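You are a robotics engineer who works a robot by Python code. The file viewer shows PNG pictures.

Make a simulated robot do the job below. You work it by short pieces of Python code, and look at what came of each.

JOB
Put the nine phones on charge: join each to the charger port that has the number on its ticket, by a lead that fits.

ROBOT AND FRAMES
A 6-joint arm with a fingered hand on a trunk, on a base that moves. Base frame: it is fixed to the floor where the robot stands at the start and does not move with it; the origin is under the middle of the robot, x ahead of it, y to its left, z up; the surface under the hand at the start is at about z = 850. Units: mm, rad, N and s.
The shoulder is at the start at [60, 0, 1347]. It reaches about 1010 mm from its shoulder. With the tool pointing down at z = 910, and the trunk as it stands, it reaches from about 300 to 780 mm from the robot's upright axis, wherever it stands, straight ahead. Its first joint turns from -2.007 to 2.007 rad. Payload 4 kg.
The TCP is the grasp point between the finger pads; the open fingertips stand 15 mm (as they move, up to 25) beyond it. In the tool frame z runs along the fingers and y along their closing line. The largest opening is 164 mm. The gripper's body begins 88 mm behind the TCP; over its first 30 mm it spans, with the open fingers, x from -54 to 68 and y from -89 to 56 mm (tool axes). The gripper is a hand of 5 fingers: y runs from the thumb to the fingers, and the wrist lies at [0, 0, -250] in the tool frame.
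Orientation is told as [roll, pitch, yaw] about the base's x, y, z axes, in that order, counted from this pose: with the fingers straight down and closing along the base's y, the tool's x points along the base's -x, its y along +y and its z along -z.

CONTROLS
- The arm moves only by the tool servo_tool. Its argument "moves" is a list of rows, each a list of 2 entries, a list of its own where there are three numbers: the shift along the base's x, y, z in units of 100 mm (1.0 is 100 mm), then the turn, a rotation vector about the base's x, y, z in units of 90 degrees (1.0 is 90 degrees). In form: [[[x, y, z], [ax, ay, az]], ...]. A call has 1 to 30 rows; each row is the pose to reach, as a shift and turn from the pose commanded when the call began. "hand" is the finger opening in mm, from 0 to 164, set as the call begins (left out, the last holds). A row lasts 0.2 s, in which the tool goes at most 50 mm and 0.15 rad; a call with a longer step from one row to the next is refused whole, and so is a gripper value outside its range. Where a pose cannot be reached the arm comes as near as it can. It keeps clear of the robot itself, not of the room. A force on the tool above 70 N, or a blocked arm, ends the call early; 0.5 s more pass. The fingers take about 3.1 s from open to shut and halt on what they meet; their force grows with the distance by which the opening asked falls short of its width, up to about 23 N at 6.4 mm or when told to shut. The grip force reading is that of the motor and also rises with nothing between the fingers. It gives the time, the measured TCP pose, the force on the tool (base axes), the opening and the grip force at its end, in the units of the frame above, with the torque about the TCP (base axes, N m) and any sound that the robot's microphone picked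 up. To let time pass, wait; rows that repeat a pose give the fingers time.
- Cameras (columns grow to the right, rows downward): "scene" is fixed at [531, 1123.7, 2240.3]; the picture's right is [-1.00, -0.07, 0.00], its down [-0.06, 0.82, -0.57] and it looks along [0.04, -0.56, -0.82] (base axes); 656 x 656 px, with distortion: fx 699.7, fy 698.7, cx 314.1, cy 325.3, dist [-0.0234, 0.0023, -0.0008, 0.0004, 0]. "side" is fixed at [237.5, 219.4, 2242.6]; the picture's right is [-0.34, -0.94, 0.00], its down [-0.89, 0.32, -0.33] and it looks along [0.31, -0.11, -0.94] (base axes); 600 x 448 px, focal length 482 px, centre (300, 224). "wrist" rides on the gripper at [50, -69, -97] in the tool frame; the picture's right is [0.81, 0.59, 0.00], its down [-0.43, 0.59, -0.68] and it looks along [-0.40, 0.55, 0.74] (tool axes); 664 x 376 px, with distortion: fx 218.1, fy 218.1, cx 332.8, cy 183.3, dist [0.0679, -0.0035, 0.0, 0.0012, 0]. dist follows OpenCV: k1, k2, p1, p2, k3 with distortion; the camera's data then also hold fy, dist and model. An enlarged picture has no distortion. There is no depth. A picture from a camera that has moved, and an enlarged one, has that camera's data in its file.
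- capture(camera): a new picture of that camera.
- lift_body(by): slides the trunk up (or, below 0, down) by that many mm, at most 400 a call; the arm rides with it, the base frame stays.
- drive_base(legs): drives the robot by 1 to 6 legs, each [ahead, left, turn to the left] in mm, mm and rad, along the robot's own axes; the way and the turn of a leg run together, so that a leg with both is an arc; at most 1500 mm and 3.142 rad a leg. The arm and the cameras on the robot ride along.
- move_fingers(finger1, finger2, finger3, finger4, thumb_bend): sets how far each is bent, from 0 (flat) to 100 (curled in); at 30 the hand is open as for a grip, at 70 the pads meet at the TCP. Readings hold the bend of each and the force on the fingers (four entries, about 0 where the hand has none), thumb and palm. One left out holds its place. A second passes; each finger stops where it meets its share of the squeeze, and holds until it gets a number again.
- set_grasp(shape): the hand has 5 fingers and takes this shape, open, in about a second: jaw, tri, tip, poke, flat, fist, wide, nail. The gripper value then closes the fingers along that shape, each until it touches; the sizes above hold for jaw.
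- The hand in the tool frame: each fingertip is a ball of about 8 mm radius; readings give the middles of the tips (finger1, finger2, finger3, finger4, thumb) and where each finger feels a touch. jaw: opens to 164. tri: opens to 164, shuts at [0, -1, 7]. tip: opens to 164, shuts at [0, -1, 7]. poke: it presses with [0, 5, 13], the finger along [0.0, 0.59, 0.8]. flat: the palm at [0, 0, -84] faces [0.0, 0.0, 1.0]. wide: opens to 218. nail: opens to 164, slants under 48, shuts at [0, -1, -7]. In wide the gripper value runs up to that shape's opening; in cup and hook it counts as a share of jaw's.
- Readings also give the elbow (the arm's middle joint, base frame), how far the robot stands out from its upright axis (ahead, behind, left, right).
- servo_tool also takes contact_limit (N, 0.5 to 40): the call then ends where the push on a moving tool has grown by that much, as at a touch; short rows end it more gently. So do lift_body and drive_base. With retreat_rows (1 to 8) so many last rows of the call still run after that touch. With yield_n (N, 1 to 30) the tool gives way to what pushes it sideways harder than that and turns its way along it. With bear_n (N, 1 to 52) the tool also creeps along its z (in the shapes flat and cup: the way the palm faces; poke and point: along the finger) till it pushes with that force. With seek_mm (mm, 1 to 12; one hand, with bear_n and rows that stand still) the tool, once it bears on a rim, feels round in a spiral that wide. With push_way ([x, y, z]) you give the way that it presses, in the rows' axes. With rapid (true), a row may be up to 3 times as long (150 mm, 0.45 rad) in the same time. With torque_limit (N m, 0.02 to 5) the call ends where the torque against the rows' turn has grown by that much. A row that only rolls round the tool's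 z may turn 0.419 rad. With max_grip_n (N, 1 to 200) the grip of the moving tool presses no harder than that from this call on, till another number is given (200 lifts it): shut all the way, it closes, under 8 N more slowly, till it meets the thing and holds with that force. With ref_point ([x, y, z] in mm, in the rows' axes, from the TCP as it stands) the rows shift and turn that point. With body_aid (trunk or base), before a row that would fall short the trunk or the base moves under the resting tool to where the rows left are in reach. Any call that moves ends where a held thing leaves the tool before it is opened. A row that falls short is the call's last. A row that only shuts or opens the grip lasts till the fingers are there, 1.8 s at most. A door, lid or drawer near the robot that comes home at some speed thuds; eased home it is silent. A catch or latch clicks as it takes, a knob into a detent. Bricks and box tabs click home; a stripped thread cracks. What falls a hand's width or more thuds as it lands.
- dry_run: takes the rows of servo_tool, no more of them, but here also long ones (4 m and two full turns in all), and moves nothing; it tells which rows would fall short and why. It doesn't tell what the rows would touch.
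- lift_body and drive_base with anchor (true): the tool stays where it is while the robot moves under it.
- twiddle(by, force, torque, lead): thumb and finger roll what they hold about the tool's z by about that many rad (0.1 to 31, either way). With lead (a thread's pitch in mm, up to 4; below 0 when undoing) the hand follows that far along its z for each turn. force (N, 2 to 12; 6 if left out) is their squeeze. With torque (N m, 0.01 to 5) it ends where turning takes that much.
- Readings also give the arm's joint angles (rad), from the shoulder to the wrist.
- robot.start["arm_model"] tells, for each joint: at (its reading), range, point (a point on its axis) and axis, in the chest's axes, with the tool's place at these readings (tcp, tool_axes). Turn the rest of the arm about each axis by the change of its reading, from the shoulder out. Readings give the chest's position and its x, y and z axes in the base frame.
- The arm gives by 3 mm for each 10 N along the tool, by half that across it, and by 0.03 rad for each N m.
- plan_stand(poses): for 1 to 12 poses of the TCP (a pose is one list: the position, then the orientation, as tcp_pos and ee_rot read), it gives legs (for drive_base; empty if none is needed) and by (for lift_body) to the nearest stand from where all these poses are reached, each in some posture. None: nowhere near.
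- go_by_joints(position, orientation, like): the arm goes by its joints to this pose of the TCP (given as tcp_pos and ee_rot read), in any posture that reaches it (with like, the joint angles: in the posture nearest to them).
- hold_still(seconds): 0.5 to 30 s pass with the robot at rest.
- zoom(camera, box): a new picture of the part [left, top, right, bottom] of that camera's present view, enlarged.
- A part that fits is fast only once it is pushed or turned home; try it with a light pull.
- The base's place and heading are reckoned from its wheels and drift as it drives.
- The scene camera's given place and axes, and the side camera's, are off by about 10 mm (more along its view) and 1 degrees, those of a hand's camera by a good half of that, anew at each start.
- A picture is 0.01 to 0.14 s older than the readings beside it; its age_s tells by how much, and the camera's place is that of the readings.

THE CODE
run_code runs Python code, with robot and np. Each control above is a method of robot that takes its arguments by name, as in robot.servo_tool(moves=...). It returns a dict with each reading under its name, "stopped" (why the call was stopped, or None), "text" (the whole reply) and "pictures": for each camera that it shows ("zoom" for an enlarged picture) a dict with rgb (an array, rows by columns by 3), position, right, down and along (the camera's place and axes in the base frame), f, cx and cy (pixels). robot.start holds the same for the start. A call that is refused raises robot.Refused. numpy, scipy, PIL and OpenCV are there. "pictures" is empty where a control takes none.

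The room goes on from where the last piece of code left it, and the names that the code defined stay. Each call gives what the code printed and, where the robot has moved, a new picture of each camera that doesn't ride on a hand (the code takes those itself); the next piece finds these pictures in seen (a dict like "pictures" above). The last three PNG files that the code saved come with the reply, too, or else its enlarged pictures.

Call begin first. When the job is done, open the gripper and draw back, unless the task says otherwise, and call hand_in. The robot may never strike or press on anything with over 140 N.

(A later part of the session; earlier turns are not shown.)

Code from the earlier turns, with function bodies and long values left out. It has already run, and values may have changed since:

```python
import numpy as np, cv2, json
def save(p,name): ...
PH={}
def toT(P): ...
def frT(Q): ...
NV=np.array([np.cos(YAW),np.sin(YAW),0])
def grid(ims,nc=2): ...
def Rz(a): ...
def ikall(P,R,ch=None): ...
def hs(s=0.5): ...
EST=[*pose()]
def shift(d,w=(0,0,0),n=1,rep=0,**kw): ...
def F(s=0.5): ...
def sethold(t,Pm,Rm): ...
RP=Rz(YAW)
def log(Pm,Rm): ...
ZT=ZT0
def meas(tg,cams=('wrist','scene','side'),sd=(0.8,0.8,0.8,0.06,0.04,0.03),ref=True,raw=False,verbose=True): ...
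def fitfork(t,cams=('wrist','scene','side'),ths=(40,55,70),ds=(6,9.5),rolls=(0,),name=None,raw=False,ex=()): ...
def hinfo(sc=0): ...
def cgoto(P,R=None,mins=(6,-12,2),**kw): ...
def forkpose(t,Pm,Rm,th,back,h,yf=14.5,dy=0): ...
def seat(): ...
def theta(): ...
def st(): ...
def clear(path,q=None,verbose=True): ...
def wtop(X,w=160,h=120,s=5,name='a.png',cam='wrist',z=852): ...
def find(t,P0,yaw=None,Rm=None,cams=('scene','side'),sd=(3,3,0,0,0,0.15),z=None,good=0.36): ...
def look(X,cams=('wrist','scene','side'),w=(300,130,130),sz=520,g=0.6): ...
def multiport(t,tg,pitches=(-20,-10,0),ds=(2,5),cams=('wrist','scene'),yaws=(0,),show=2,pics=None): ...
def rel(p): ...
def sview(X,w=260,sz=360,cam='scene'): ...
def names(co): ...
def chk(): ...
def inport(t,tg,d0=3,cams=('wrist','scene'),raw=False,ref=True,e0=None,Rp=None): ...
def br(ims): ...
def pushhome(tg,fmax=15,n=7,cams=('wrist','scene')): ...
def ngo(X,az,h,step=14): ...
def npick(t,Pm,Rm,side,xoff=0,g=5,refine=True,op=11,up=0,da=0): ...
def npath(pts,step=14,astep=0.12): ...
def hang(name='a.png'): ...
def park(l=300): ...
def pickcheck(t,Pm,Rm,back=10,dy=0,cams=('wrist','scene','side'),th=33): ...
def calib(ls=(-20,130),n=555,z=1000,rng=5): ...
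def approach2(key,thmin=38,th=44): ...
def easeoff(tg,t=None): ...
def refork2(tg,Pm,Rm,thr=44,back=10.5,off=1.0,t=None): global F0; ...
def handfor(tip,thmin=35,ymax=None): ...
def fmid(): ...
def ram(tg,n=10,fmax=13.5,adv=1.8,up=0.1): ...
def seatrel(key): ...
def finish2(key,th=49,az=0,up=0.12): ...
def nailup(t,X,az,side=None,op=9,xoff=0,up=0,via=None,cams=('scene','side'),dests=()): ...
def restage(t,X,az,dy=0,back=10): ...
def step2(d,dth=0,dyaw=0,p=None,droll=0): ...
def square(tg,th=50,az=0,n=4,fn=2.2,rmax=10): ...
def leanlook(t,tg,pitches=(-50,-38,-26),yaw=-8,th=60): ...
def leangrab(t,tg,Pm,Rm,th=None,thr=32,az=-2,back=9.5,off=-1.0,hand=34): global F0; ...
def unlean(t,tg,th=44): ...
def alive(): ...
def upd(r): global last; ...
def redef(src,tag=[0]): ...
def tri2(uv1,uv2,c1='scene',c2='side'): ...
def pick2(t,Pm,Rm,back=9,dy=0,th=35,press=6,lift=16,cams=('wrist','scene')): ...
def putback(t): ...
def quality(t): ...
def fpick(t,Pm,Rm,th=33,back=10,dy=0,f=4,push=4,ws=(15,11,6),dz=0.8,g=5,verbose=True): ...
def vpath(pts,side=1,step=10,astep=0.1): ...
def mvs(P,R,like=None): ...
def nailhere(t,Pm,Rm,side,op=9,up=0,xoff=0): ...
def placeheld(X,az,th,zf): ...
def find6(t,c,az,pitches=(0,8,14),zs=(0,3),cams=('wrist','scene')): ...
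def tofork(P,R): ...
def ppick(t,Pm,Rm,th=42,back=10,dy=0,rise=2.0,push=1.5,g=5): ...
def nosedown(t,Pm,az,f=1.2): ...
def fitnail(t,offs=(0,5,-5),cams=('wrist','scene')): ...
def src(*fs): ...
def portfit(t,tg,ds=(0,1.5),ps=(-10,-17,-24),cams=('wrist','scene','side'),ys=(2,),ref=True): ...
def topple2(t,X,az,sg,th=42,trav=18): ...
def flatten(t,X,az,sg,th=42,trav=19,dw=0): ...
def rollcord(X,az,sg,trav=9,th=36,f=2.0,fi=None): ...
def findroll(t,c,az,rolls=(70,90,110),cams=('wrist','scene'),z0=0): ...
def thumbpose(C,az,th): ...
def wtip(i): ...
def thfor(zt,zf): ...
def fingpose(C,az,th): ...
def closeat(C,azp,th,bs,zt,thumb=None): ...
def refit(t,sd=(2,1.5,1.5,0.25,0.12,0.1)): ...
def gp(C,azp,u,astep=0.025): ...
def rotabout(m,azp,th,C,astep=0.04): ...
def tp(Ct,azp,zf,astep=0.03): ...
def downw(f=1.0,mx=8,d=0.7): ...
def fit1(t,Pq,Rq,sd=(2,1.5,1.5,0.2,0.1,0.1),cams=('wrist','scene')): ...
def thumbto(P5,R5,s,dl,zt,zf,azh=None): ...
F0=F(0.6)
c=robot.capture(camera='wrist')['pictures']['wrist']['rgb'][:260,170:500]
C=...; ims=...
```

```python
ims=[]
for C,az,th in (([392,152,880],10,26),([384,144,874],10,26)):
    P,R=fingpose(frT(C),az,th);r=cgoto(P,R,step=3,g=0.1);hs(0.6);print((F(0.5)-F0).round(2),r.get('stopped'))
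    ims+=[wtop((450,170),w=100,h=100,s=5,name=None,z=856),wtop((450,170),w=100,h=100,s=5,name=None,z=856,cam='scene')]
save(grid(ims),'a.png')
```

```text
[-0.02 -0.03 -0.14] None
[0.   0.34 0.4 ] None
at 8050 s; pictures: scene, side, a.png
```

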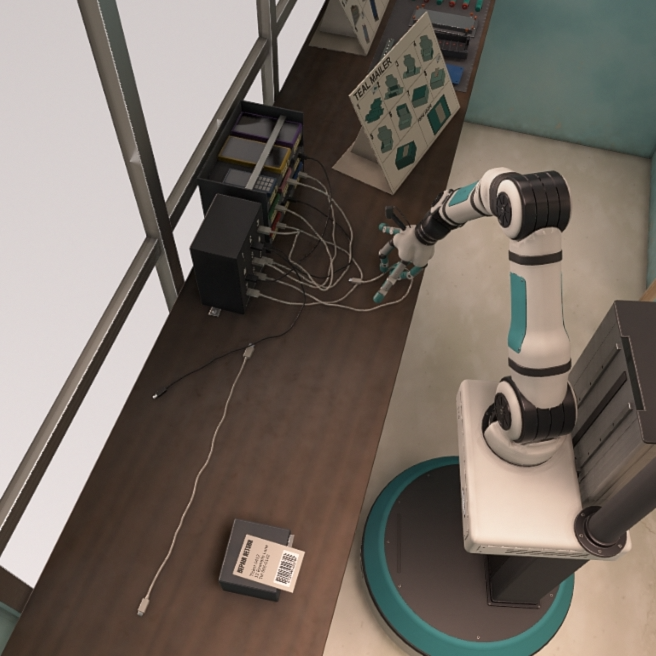

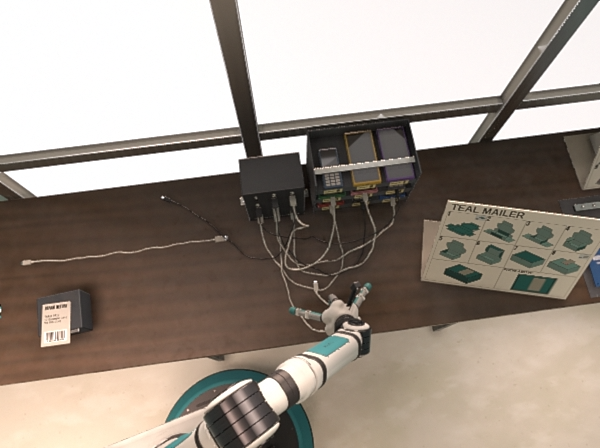

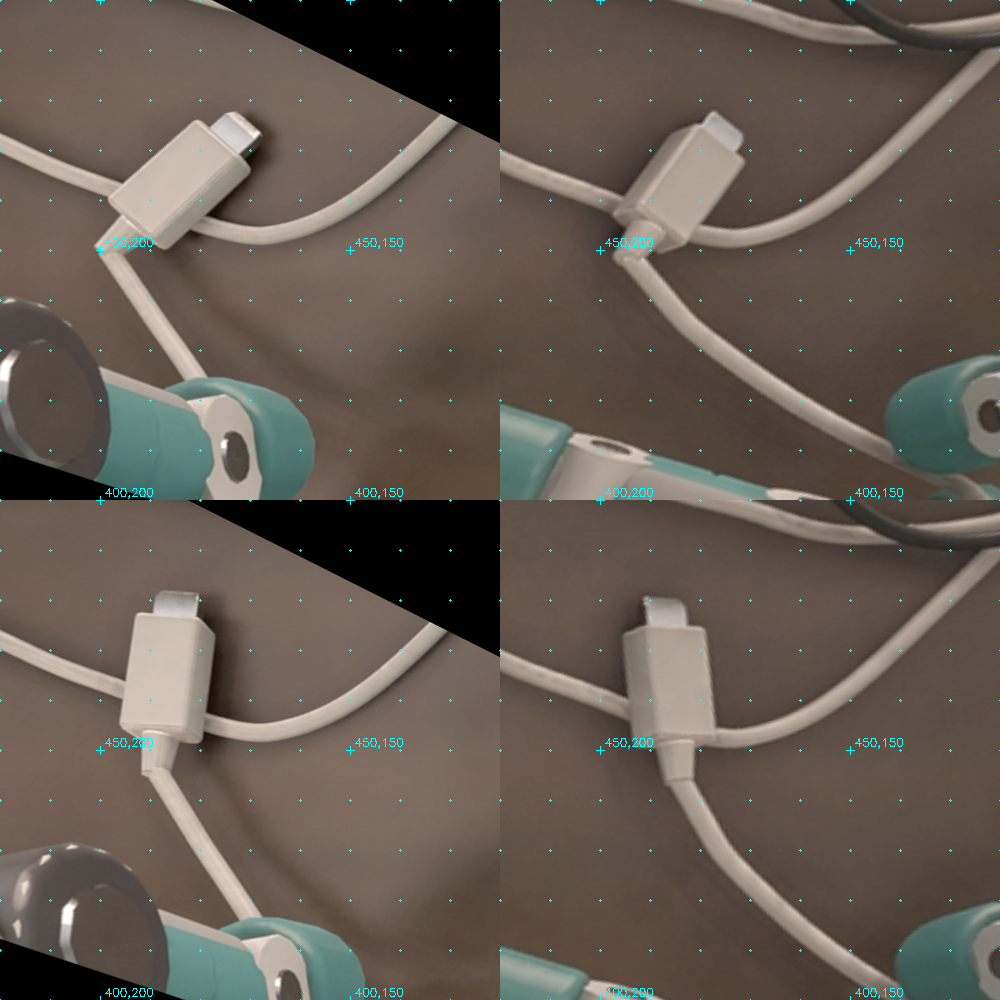

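```python
ims=[]
for C,az,th in (([377,160,868],10,26),([372,175,861],12,26)):
    P,R=fingpose(frT(C),az,th);r=cgoto(P,R,step=3,g=0.1);hs(0.6);print((F(0.5)-F0).round(2),r.get('stopped'))
ims+=[wtop((440,180),w=110,h=110,s=4.5,name=None,z=856),wtop((440,180),w=110,h=110,s=4.5,name=None,z=856,cam='scene')]
shift([0,0,0],rep=2,hand=19);hs(0.6);shift([0,0,0],rep=2,hand=30);hs(0.6)
ims+=[wtop((440,180),w=110,h=110,s=4.5,name=None,z=856),wtop((440,180),w=110,h=110,s=4.5,name=None,z=856,cam='scene')]
save(grid(ims),'a.png')
wtop((440,200),w=300,h=240,s=3,name='b.png',cam='scene',z=855);
```

```text
[0.15 0.6  0.17] None
[-0.3   0.31  0.52] None
at 8060 s; pictures: scene, side, a.png, b.png
```

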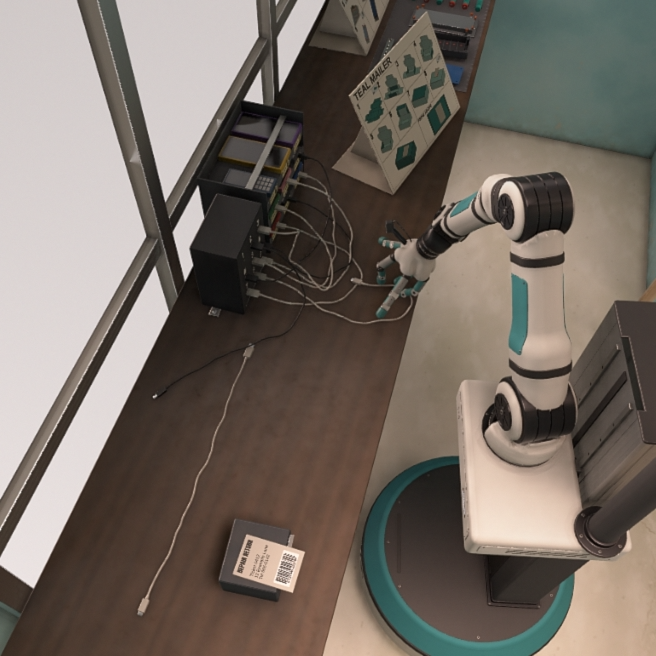

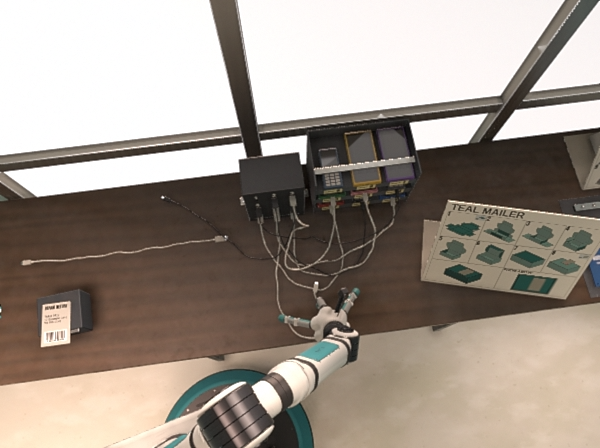

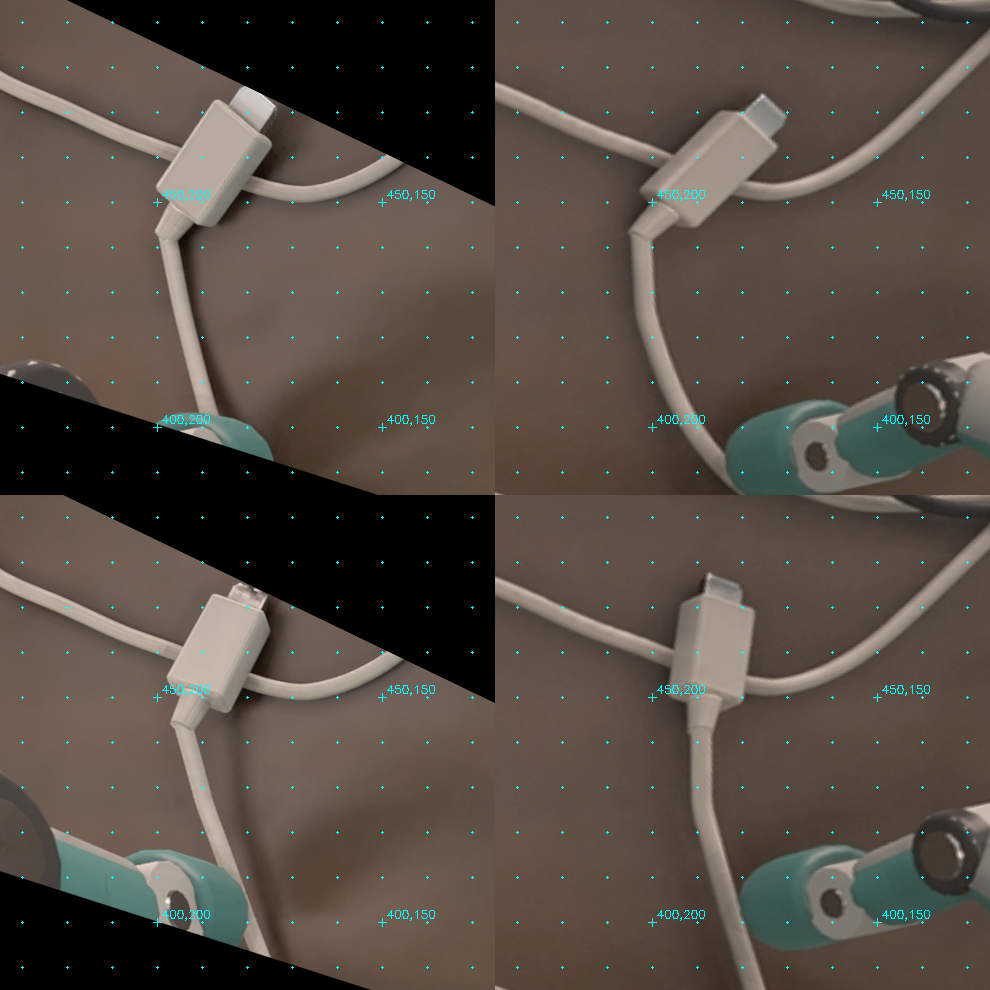

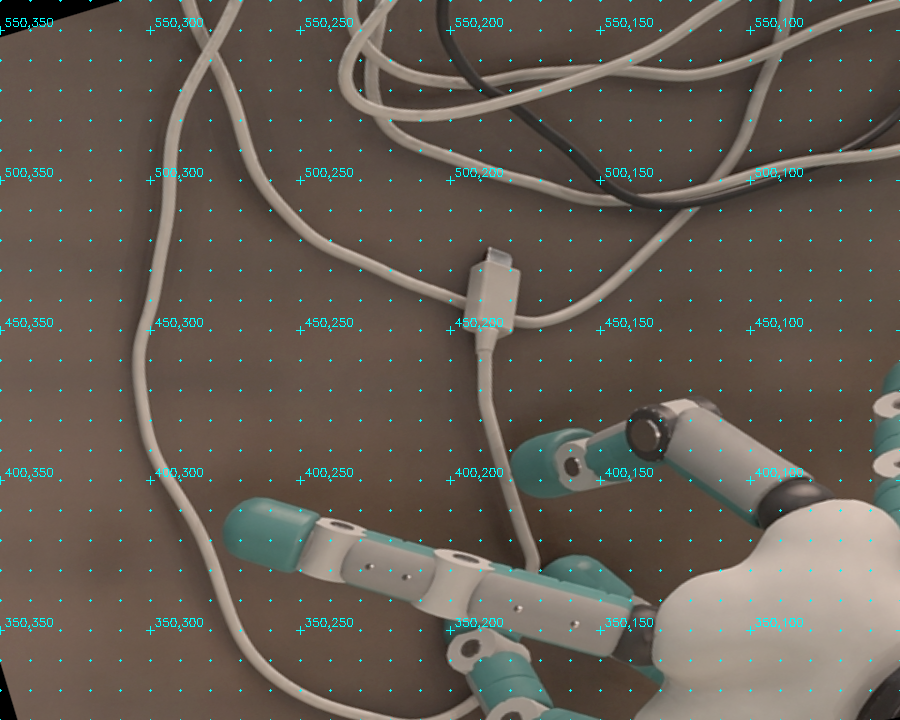

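```python
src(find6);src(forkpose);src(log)
shift([0,0,0],rep=1,hand=36);hs(0.4)
P,R=fingpose(frT([372,177,890]),12,28);cgoto(P,R,step=3,g=0.1);hs(0.5)
P,R=fingpose(frT([415,190,892]),-5,34);cgoto(P,R,step=8,g=0.1);hs(0.5)
ims=[wtop((450,185),w=90,h=90,s=6,name=None,z=856),wtop((450,185),w=90,h=90,s=6,name=None,z=856,cam='scene')]
save(grid(ims),'a.png')
```

```text
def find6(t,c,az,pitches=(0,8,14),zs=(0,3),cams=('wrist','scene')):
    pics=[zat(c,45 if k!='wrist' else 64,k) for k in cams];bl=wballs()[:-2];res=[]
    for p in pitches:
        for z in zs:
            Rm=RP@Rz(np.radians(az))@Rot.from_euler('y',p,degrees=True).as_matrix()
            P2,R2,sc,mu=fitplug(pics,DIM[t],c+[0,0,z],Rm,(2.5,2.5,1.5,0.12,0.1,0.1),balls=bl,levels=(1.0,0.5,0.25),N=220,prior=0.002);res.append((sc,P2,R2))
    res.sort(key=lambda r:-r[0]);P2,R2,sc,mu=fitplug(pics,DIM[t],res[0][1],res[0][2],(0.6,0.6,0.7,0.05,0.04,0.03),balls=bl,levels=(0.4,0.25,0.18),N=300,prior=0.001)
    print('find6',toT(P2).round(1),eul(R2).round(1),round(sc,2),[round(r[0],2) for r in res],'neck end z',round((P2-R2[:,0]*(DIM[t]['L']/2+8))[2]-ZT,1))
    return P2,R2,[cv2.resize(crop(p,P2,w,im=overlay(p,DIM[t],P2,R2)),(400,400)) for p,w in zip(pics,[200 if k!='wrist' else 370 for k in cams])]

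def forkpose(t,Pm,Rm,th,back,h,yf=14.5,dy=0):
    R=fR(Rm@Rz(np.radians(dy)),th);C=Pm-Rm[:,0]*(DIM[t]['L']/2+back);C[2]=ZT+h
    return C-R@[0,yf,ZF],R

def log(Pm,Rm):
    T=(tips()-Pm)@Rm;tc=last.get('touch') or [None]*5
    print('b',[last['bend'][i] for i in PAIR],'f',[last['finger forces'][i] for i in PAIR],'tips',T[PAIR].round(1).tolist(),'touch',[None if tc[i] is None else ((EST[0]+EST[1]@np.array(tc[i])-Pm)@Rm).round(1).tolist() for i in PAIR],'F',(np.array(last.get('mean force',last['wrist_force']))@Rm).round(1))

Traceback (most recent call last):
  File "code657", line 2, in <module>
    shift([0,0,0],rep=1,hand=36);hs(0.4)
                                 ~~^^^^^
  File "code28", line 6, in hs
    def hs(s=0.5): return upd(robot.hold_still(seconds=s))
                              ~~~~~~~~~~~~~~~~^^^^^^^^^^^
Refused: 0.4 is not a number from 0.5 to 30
at 8061 s; pictures: scene, side
```

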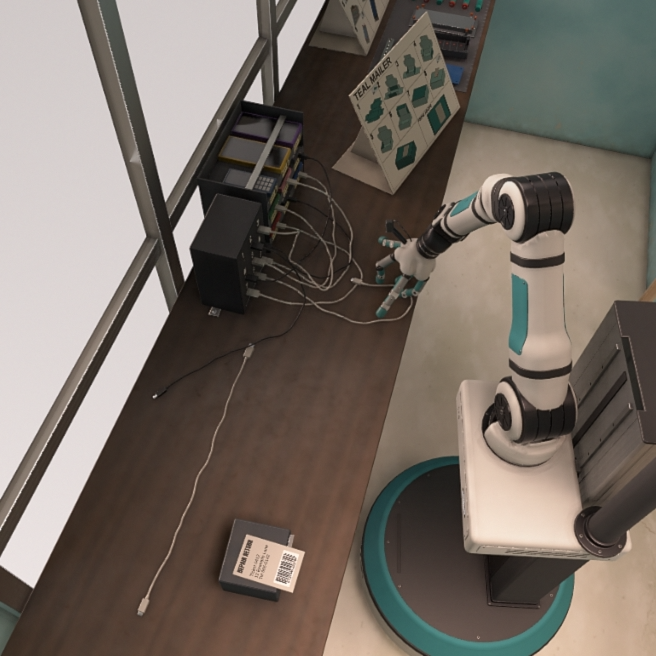

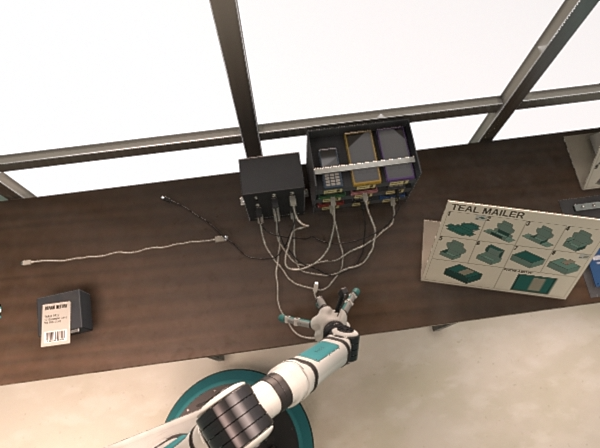

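```python
hs(0.5)
P,R=fingpose(frT([372,177,890]),12,28);cgoto(P,R,step=3,g=0.1);hs(0.5)
P,R=fingpose(frT([420,190,892]),-5,34);cgoto(P,R,step=8,g=0.1);hs(0.5)
ims=[wtop((450,185),w=90,h=90,s=6,name=None,z=856),wtop((450,185),w=90,h=90,s=6,name=None,z=856,cam='scene')]
save(grid(ims),'a.png')
Pm,Rm,i2=find6('C',frT([461,186,856]),-15);save(grid(br(i2)),'b.png')
```

```text
find6 [461.9 188.1 858.2] [  1.1  16.7 -18.7] 0.46 [0.47, 0.47, 0.47, 0.46, 0.46, 0.45] neck end z 14.0
at 8067 s; pictures: scene, side, a.png, b.png
```

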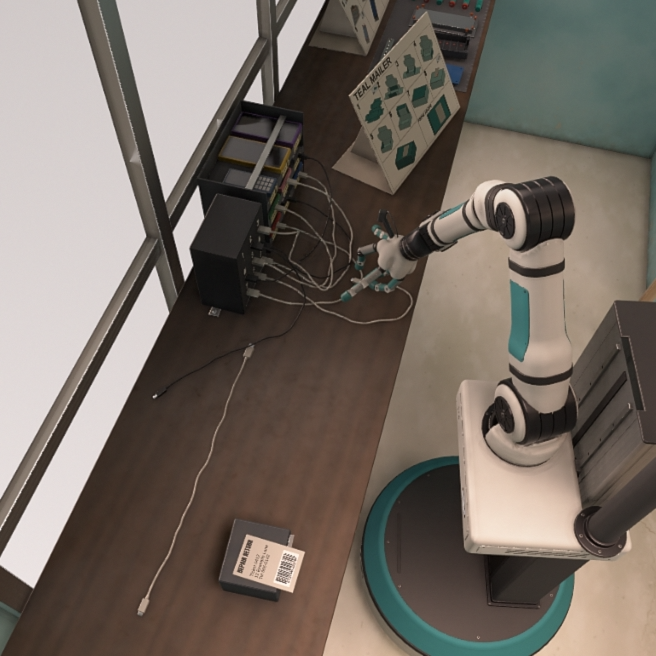

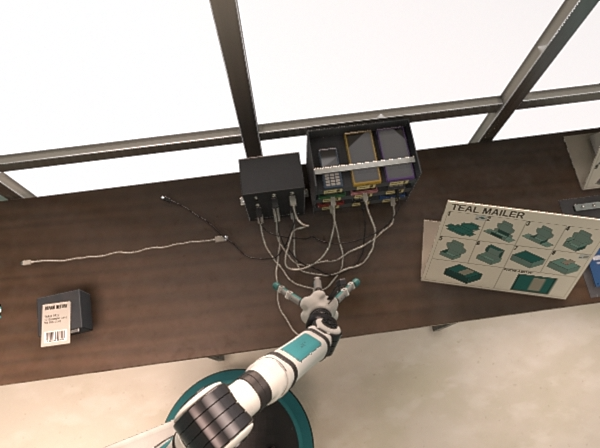

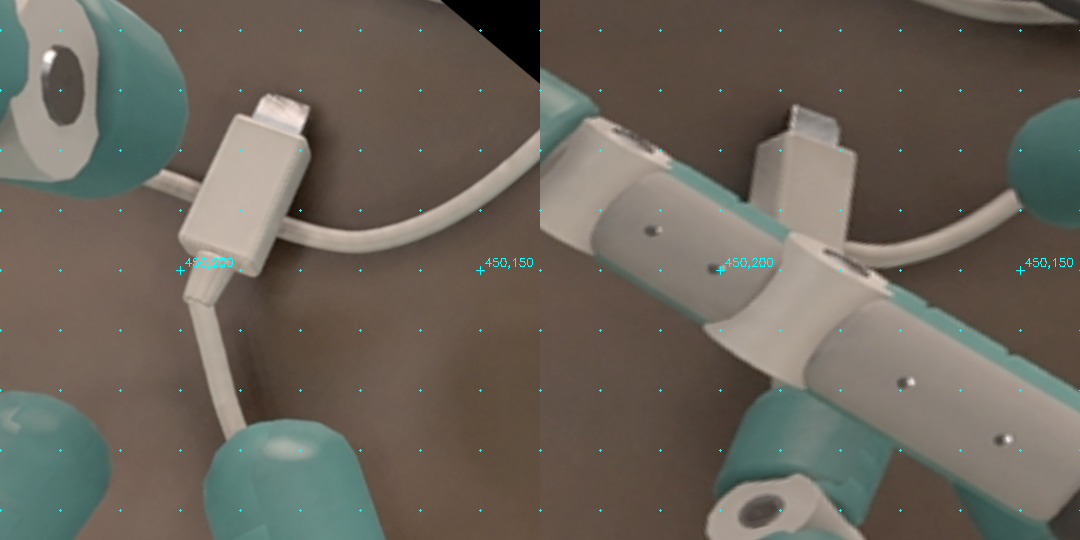

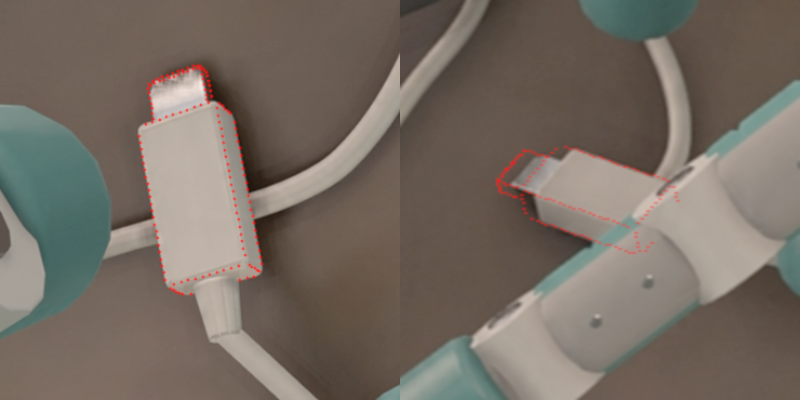

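```python
shift([0,0,0],rep=2,hand=26,max_grip_n=5);hs(0.6)
az=-14;ax=RP@Rz(np.radians(-18.7))@[1,0,0]
C=Pm-ax*(11.5+9.5);C[2]=ZT+26
P,R=fingpose(C,az,34);cgoto(P,R,step=6,g=0.1);hs(0.5)
Pm,Rm,i2=find6('C',Pm,-18,pitches=(14,),zs=(0,))
C=Pm-ax*(11.5+9.5);C[2]=ZT+10.5
P,R=fingpose(C,az,34);cgoto(P,R,step=3,g=0.1);hs(0.5);st()
Pm,Rm,i3=find6('C',Pm,-18,pitches=(14,),zs=(0,));log(Pm,Rm)
save(grid(br(i2+i3)),'b.png')
ims=[wtop((450,190),w=70,h=70,s=7.5,name=None,z=860),wtop((450,190),w=70,h=70,s=7.5,name=None,z=860,cam='scene')]
save(grid(ims),'a.png')
```

```text
find6 [461.3 185.8 856.6] [  4.8  19.6 -17.1] 0.6 [0.62] neck end z 13.3
    [0.0, 64.0, 64.0, 0.0, 64.0] [[12.8, 16.4, 6.5], [-12.0, 16.0, 6.9]] [0.3, -20.6, 6.7] [0.0, 0.0] 0.1 25.3
find6 [459.3 187.2 856.9] [  3.4  16.5 -18.2] 0.56 [0.58] neck end z 12.6
b [64.0, 64.0, 64.0] f [0.0, 0.0, 0.0] tips [[-18.2, -13.3, -1.0], [-19.4, 11.4, -2.9], [4.5, 3.0, 26.2]] touch [None, None, None] F [-0.3 -0.1 -0. ]
at 8073 s; pictures: scene, side, b.png, a.png
```

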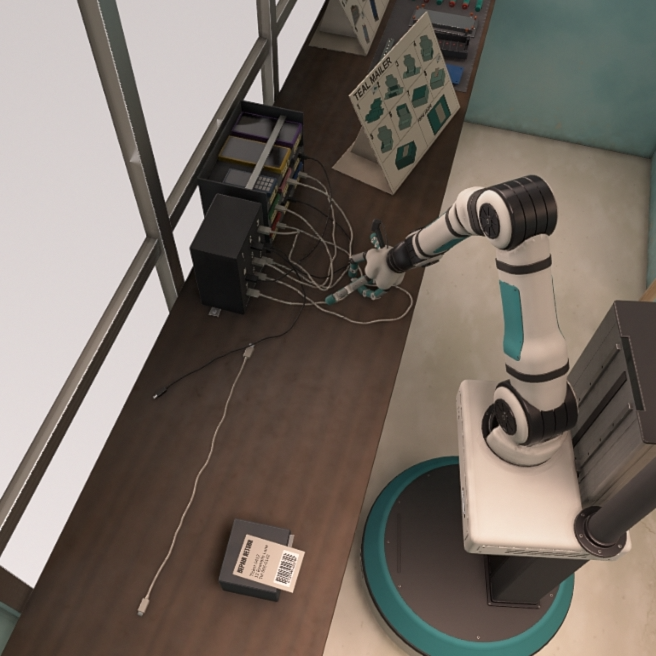

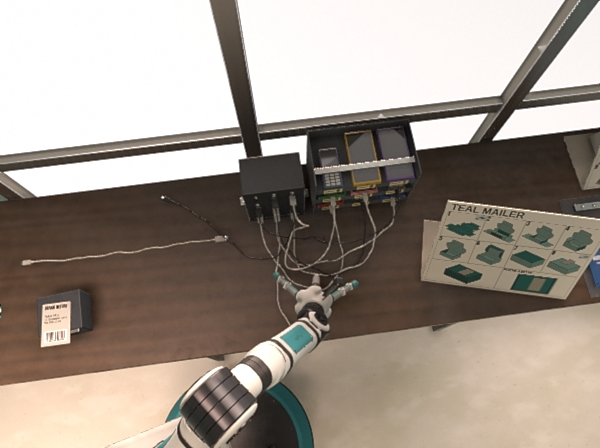

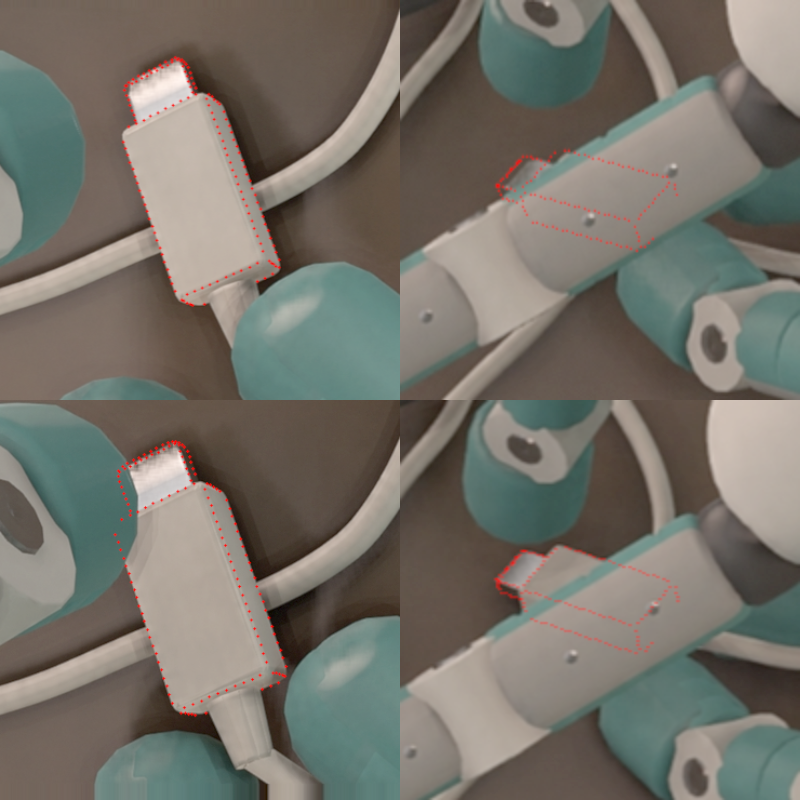

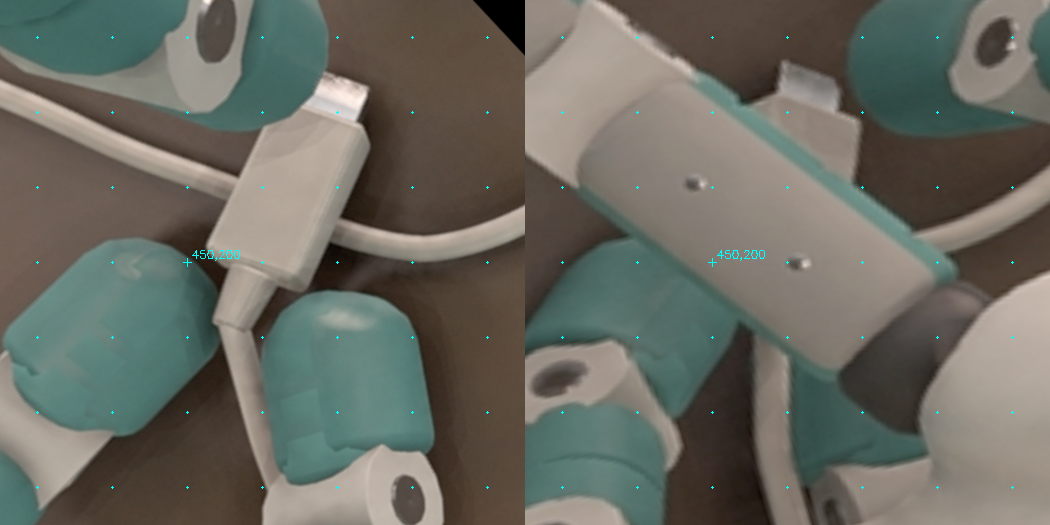

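```python
C=Pm+Rm@[-19.0,0,-1.7];print(toT(C));az=-15
F0=F(0.5);ims=[]
P,R=fingpose(C,az,27);cgoto(P,R,step=2,astep=0.03,g=0.1);hs(0.5)
for w in (19,15):
    m0=fmid()*[0,1,1]
    shift(-(EST[1]@[0,-1.4,0])*(1.5 if w==19 else 1),rep=2,hand=w,max_grip_n=5,g=0.1);hs(0.5)
    P,R=fingpose(C,az,27);cgoto(P,R,step=2,g=0.1);hs(0.5);log(Pm,Rm);st()
    ims+=[wtop((452,190),w=60,h=60,s=8,name=None,z=860)]
P2,R2,i3=find6('C',Pm,-18,pitches=(14,),zs=(0,));log(P2,R2)
save(grid(ims),'a.png');save(grid(br(i3)),'b.png')
```

```text
[441.6  193.09 860.72]
b [65.0, 65.0, 65.0] f [0.0, 0.1, 0.0] tips [[-18.6, -9.7, -0.6], [-19.4, 9.9, -2.8], [3.9, 2.6, 19.4]] touch [None, None, None] F [ 0.1 -0.1 -0.3]
    [0.0, 65.0, 65.0, 0.0, 65.0] [[9.8, 13.4, 6.6], [-9.9, 13.8, 7.2]] [0.2, -17.6, 7.3] [0.0, 0.1] 0.0 17.9
b [69.0, 69.0, 66.0] f [1.1, 1.3, 0.1] tips [[-18.8, -9.1, -1.1], [-19.0, 8.3, -2.1], [-4.2, 2.3, 14.0]] touch [[-17.3, -2.2, -0.6], [-18.9, 2.8, -0.2], None] F [ 0.3 -0.  -0.1]
    [23.0, 69.0, 69.0, 23.0, 66.0] [[9.2, 9.5, 4.9], [-8.2, 8.8, 5.2]] [-0.2, -12.4, 3.8] [1.1, 1.3] 4.9 17.5
find6 [460.7 188.1 857. ] [  3.4  21.4 -14.8] 0.51 [0.52] neck end z 14.3
b [69.0, 69.0, 66.0] f [1.1, 1.3, 0.1] tips [[-20.0, -9.4, -3.3], [-19.3, 8.0, -4.0], [-6.3, 1.0, 13.3]] touch [[-18.3, -2.6, -2.5], [-19.6, 2.5, -2.1], None] F [ 0.3 -0.  -0. ]
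at 8082 s; pictures: scene, side, a.png, b.png
```

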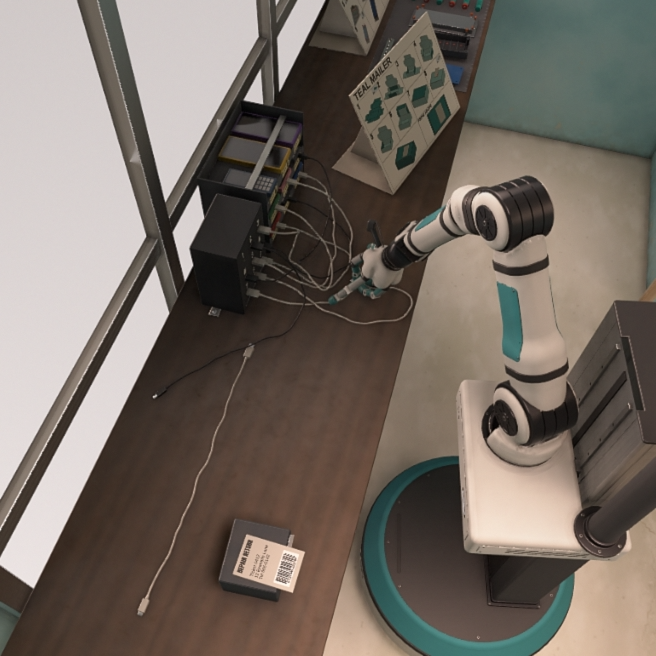

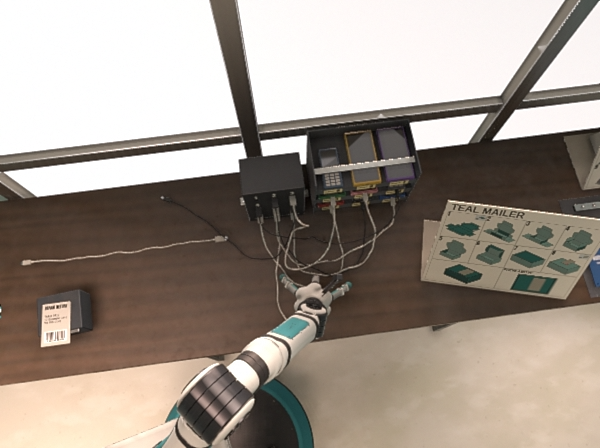

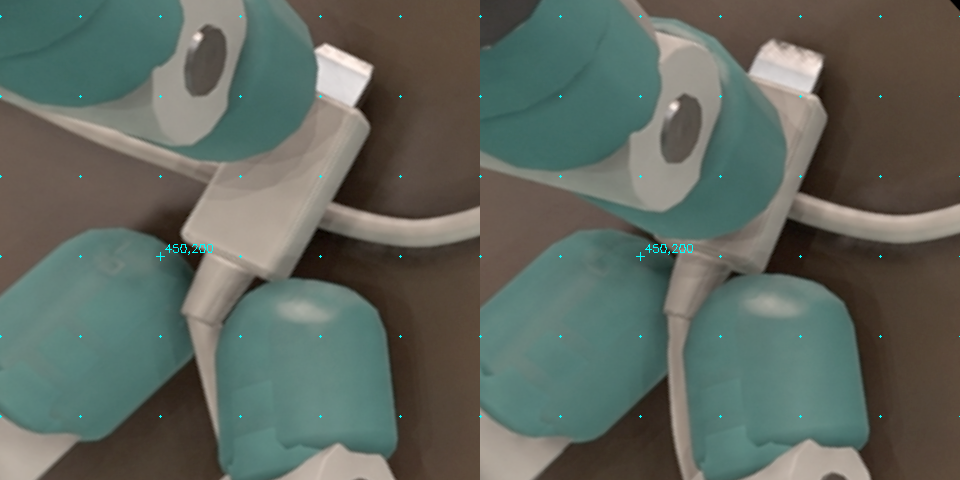

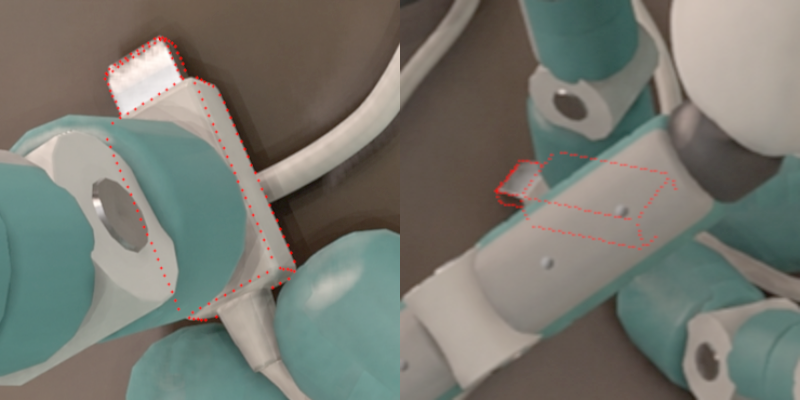

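```python
for w in (11,6):
    shift([0,0,-0.3],rep=1,hand=w,g=0.1,max_grip_n=5);hs();log(P2,R2);st()
sethold('C',P2,R2)
shift([0,0,14],n=3,rep=1);hs();st()
ims=fitfork('C',cams=('wrist','scene'),ths=(40,52),ds=(7.5,));print(quality('C'),theta());save(grid(br(ims)),'a.png')
```

```text
b [69.0, 69.0, 66.0] f [1.2, 1.5, 0.0] tips [[-19.7, -8.2, -3.2], [-19.0, 7.9, -4.2], [-6.6, 1.5, 12.0]] touch [[-18.0, -2.1, -2.1], [-19.6, 2.5, -2.7], None] F [-0.1 -0.   0.1]
    [24.0, 69.0, 69.0, 24.0, 66.0] [[8.0, 9.2, 4.7], [-8.2, 8.8, 5.2]] [-0.8, -11.3, 4.1] [1.2, 1.5] 5.2 15.9
b [69.0, 69.0, 66.0] f [1.6, 1.7, 0.4] tips [[-18.0, -9.1, -3.4], [-19.2, 8.4, -3.1], [-6.4, 1.4, 11.7]] touch [[-16.6, -2.4, -2.3], [-17.7, 2.0, -1.9], [-4.6, -0.3, 4.2]] F [-0.1  0.   0.2]
    [23.0, 69.0, 69.0, 24.0, 66.0] [[8.8, 8.1, 5.8], [-8.6, 7.9, 4.0]] [-0.8, -11.3, 4.1] [1.6, 1.7] 4.8 14.1
    [23.0, 69.0, 69.0, 24.0, 66.0] [[8.8, 8.1, 5.8], [-8.6, 7.9, 4.0]] [-0.8, -11.3, 4.1] [1.3, 1.7] 4.8 14.0
[0.54, 0.53]
held [-2.5 -3.9 26. ] rear [-2.3  3.8 16.8] theta 50.2 rel rpy [10.6  0.   1.2] world [ 11.1  23.  -13.5] 0.52
   fingers behind face 11.9, above axis 4.7, side 1.3 [1.3, 1.7]
False 50.22005545291372
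at 8092 s; pictures: scene, side, a.png
```

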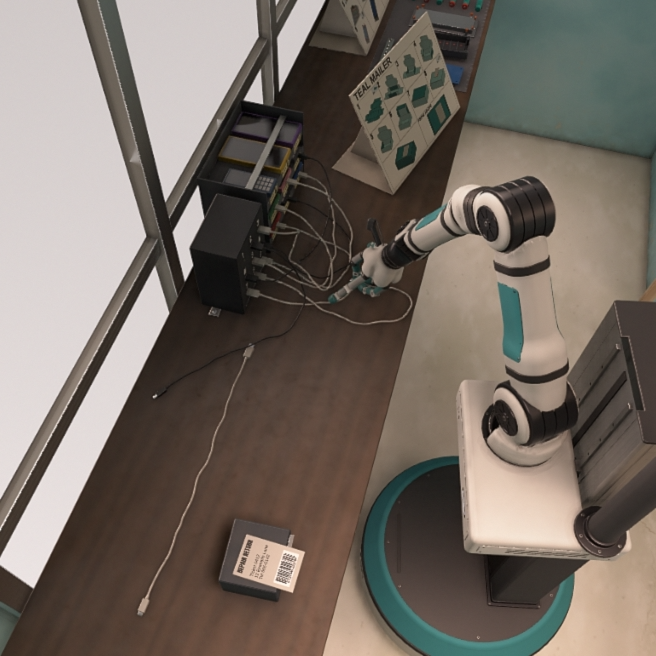

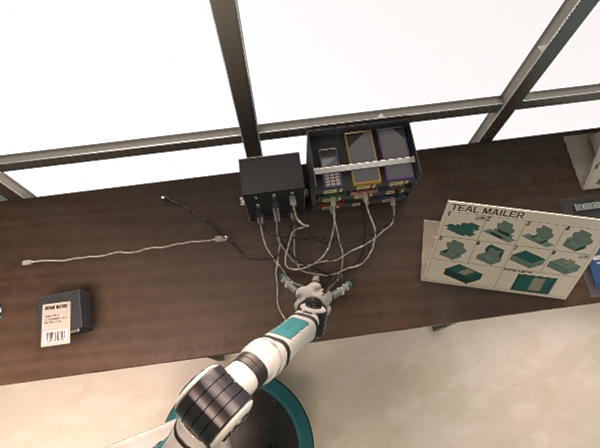

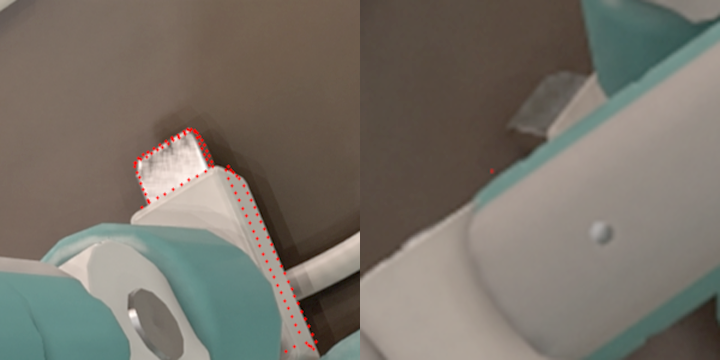

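```python
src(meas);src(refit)
slidez((455,175),0,45,925,step=6);st()
ims=fitfork('C',cams=('wrist','scene','side'),ths=(40,52),ds=(7.5,));print(quality('C'),theta());save(grid(br(ims)),'a.png')
save(grid(look(EST[0]+EST[1]@[0,0,15],w=(260,200,200))),'b.png')
```

```text
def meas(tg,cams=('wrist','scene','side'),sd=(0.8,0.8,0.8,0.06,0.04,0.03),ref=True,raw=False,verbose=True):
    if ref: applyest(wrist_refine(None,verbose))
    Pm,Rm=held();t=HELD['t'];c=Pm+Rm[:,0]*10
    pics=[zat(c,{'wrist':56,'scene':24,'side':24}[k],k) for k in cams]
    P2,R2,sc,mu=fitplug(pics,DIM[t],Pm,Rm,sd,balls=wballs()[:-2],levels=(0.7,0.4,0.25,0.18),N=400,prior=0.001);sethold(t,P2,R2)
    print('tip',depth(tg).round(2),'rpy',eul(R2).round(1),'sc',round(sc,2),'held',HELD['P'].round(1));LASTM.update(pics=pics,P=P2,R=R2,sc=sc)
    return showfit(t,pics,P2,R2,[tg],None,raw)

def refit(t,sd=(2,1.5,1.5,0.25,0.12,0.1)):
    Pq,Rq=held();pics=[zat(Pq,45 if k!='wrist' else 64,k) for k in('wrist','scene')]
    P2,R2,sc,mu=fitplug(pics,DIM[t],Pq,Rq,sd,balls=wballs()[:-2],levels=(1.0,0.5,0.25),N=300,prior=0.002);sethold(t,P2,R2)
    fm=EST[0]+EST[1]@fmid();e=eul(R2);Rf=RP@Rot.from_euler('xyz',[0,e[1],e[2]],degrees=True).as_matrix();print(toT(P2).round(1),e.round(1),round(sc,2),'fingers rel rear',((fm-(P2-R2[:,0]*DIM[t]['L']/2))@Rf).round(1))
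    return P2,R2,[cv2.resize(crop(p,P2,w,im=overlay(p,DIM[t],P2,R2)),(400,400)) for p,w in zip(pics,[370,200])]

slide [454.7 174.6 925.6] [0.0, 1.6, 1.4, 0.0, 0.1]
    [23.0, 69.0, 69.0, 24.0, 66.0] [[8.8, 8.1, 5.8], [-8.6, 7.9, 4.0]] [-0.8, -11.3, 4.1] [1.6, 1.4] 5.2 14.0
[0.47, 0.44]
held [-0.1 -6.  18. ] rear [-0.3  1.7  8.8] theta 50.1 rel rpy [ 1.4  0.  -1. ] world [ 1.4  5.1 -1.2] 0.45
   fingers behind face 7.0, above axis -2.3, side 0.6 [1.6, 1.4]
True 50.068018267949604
at 8103 s; pictures: scene, side, a.png, b.png
```

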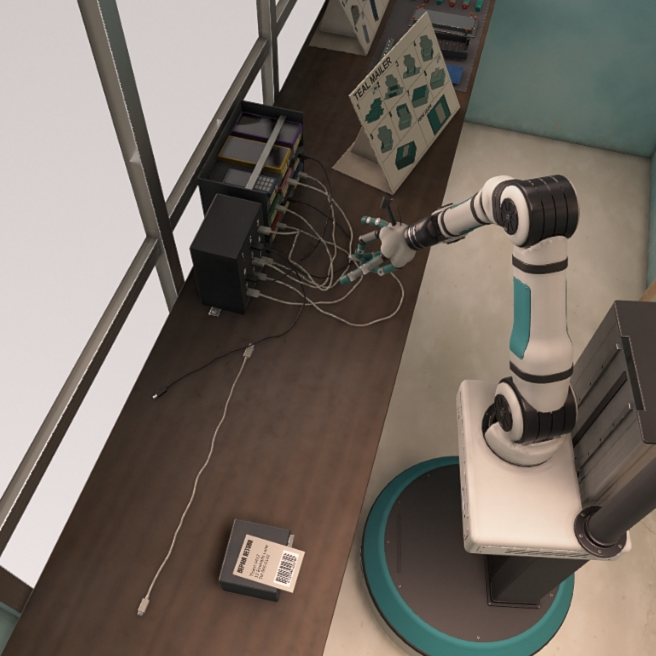

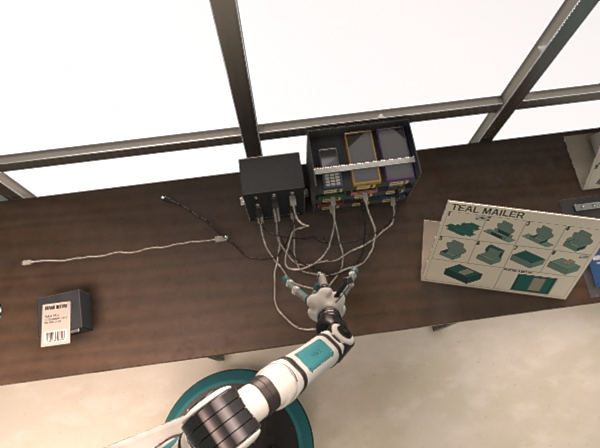

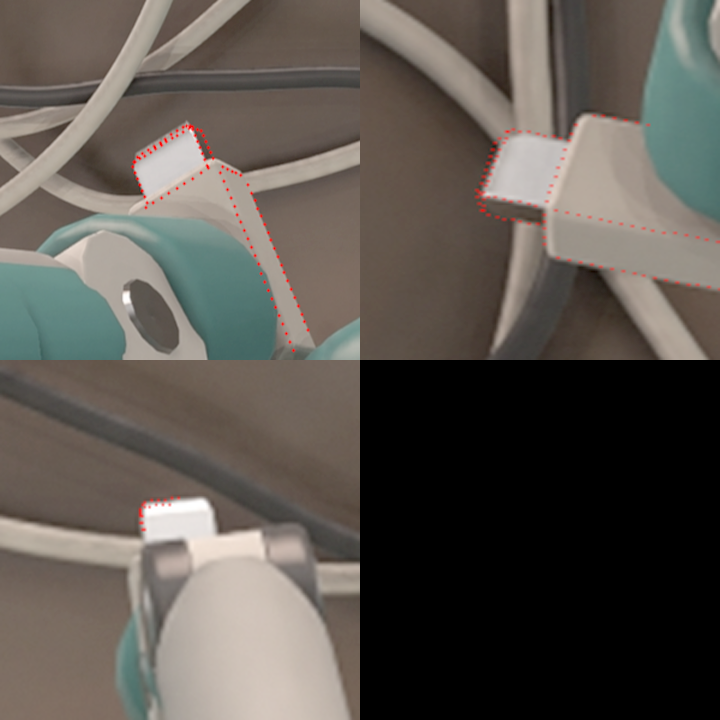

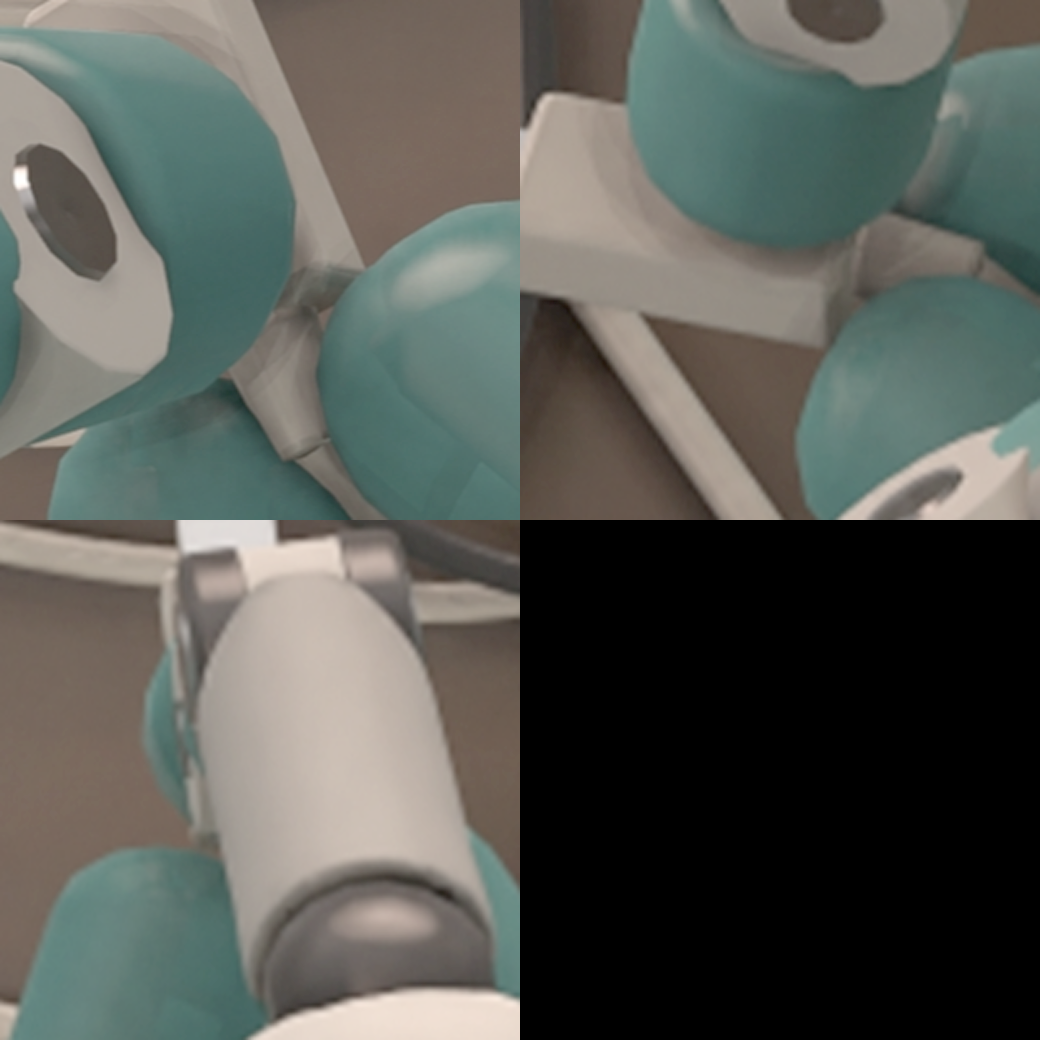

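```python
tg=PH[8] if 8 in PH else None;print(toT(tg))
for X,z in (((462,160),960),((480,110),1030),((530,50),1045),((580,20),1042)):
    slidez(X,0,48,z,step=6)
st()
ims=meas(tg,cams=('wrist','scene'),sd=(1.2,1,1.5,0.12,0.1,0.06),verbose=True);hinfo();seat()
save(grid(br(ims)),'a.png')
wtop((520,130),w=420,h=300,s=2.5,name='b.png',cam='scene',z=865);
P,R,_=handfor(tg+8*NV,33);print(ikall(P,R) if False else '',clear([(P,R)]))
```

```text
[ 693.7    13.74 1031.86]
slide [461.8 160.2 960.4] [0.0, 1.6, 1.5, 0.0, 0.0]
slide [ 480.6  109.7 1029.7] [0.0, 1.7, 1.5, 0.1, 0.0]
slide [ 530.4   50.4 1045.1] [0.0, 1.5, 1.5, 0.0, 0.0]
slide [ 580.1   19.8 1041.9] [0.1, 1.7, 1.4, 0.1, 0.0]
    [23.0, 69.0, 69.0, 24.0, 66.0] [[8.8, 8.1, 5.8], [-8.6, 7.9, 4.0]] [-0.8, -11.3, 4.1] [1.7, 1.4] 4.4 14.0
ports [('p', 8), ('p', 6), ('c', 1)] corr [-0.43  0.44  0.04] [0.5 0.1 2.3] res [ 0.  0. -0. -0.  0.  0.]
tip [-78.76   7.34  12.75] rpy [1.4 2.3 0.2] sc 0.53 held [-0.7 -5.5 19.8]
held [-0.7 -5.5 19.8] rear [-0.7  2.2 10.5] theta 50.3 rel rpy [1.3 0.  0.1] world [1.4 2.3 0.2] 0
   fingers behind face 8.1, above axis -0.9, side 0.8 [1.7, 1.4]
clear sign/table/faces [109. 169.  -1.] q [ 1.14  0.89  0.    1.09 -2.16 -0.8  -1.51]
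 [np.float64(109.15290031412397), np.float64(168.68304562953654), np.float64(-1.48960206931406)]
at 8124 s; pictures: scene, side, a.png, b.png
```

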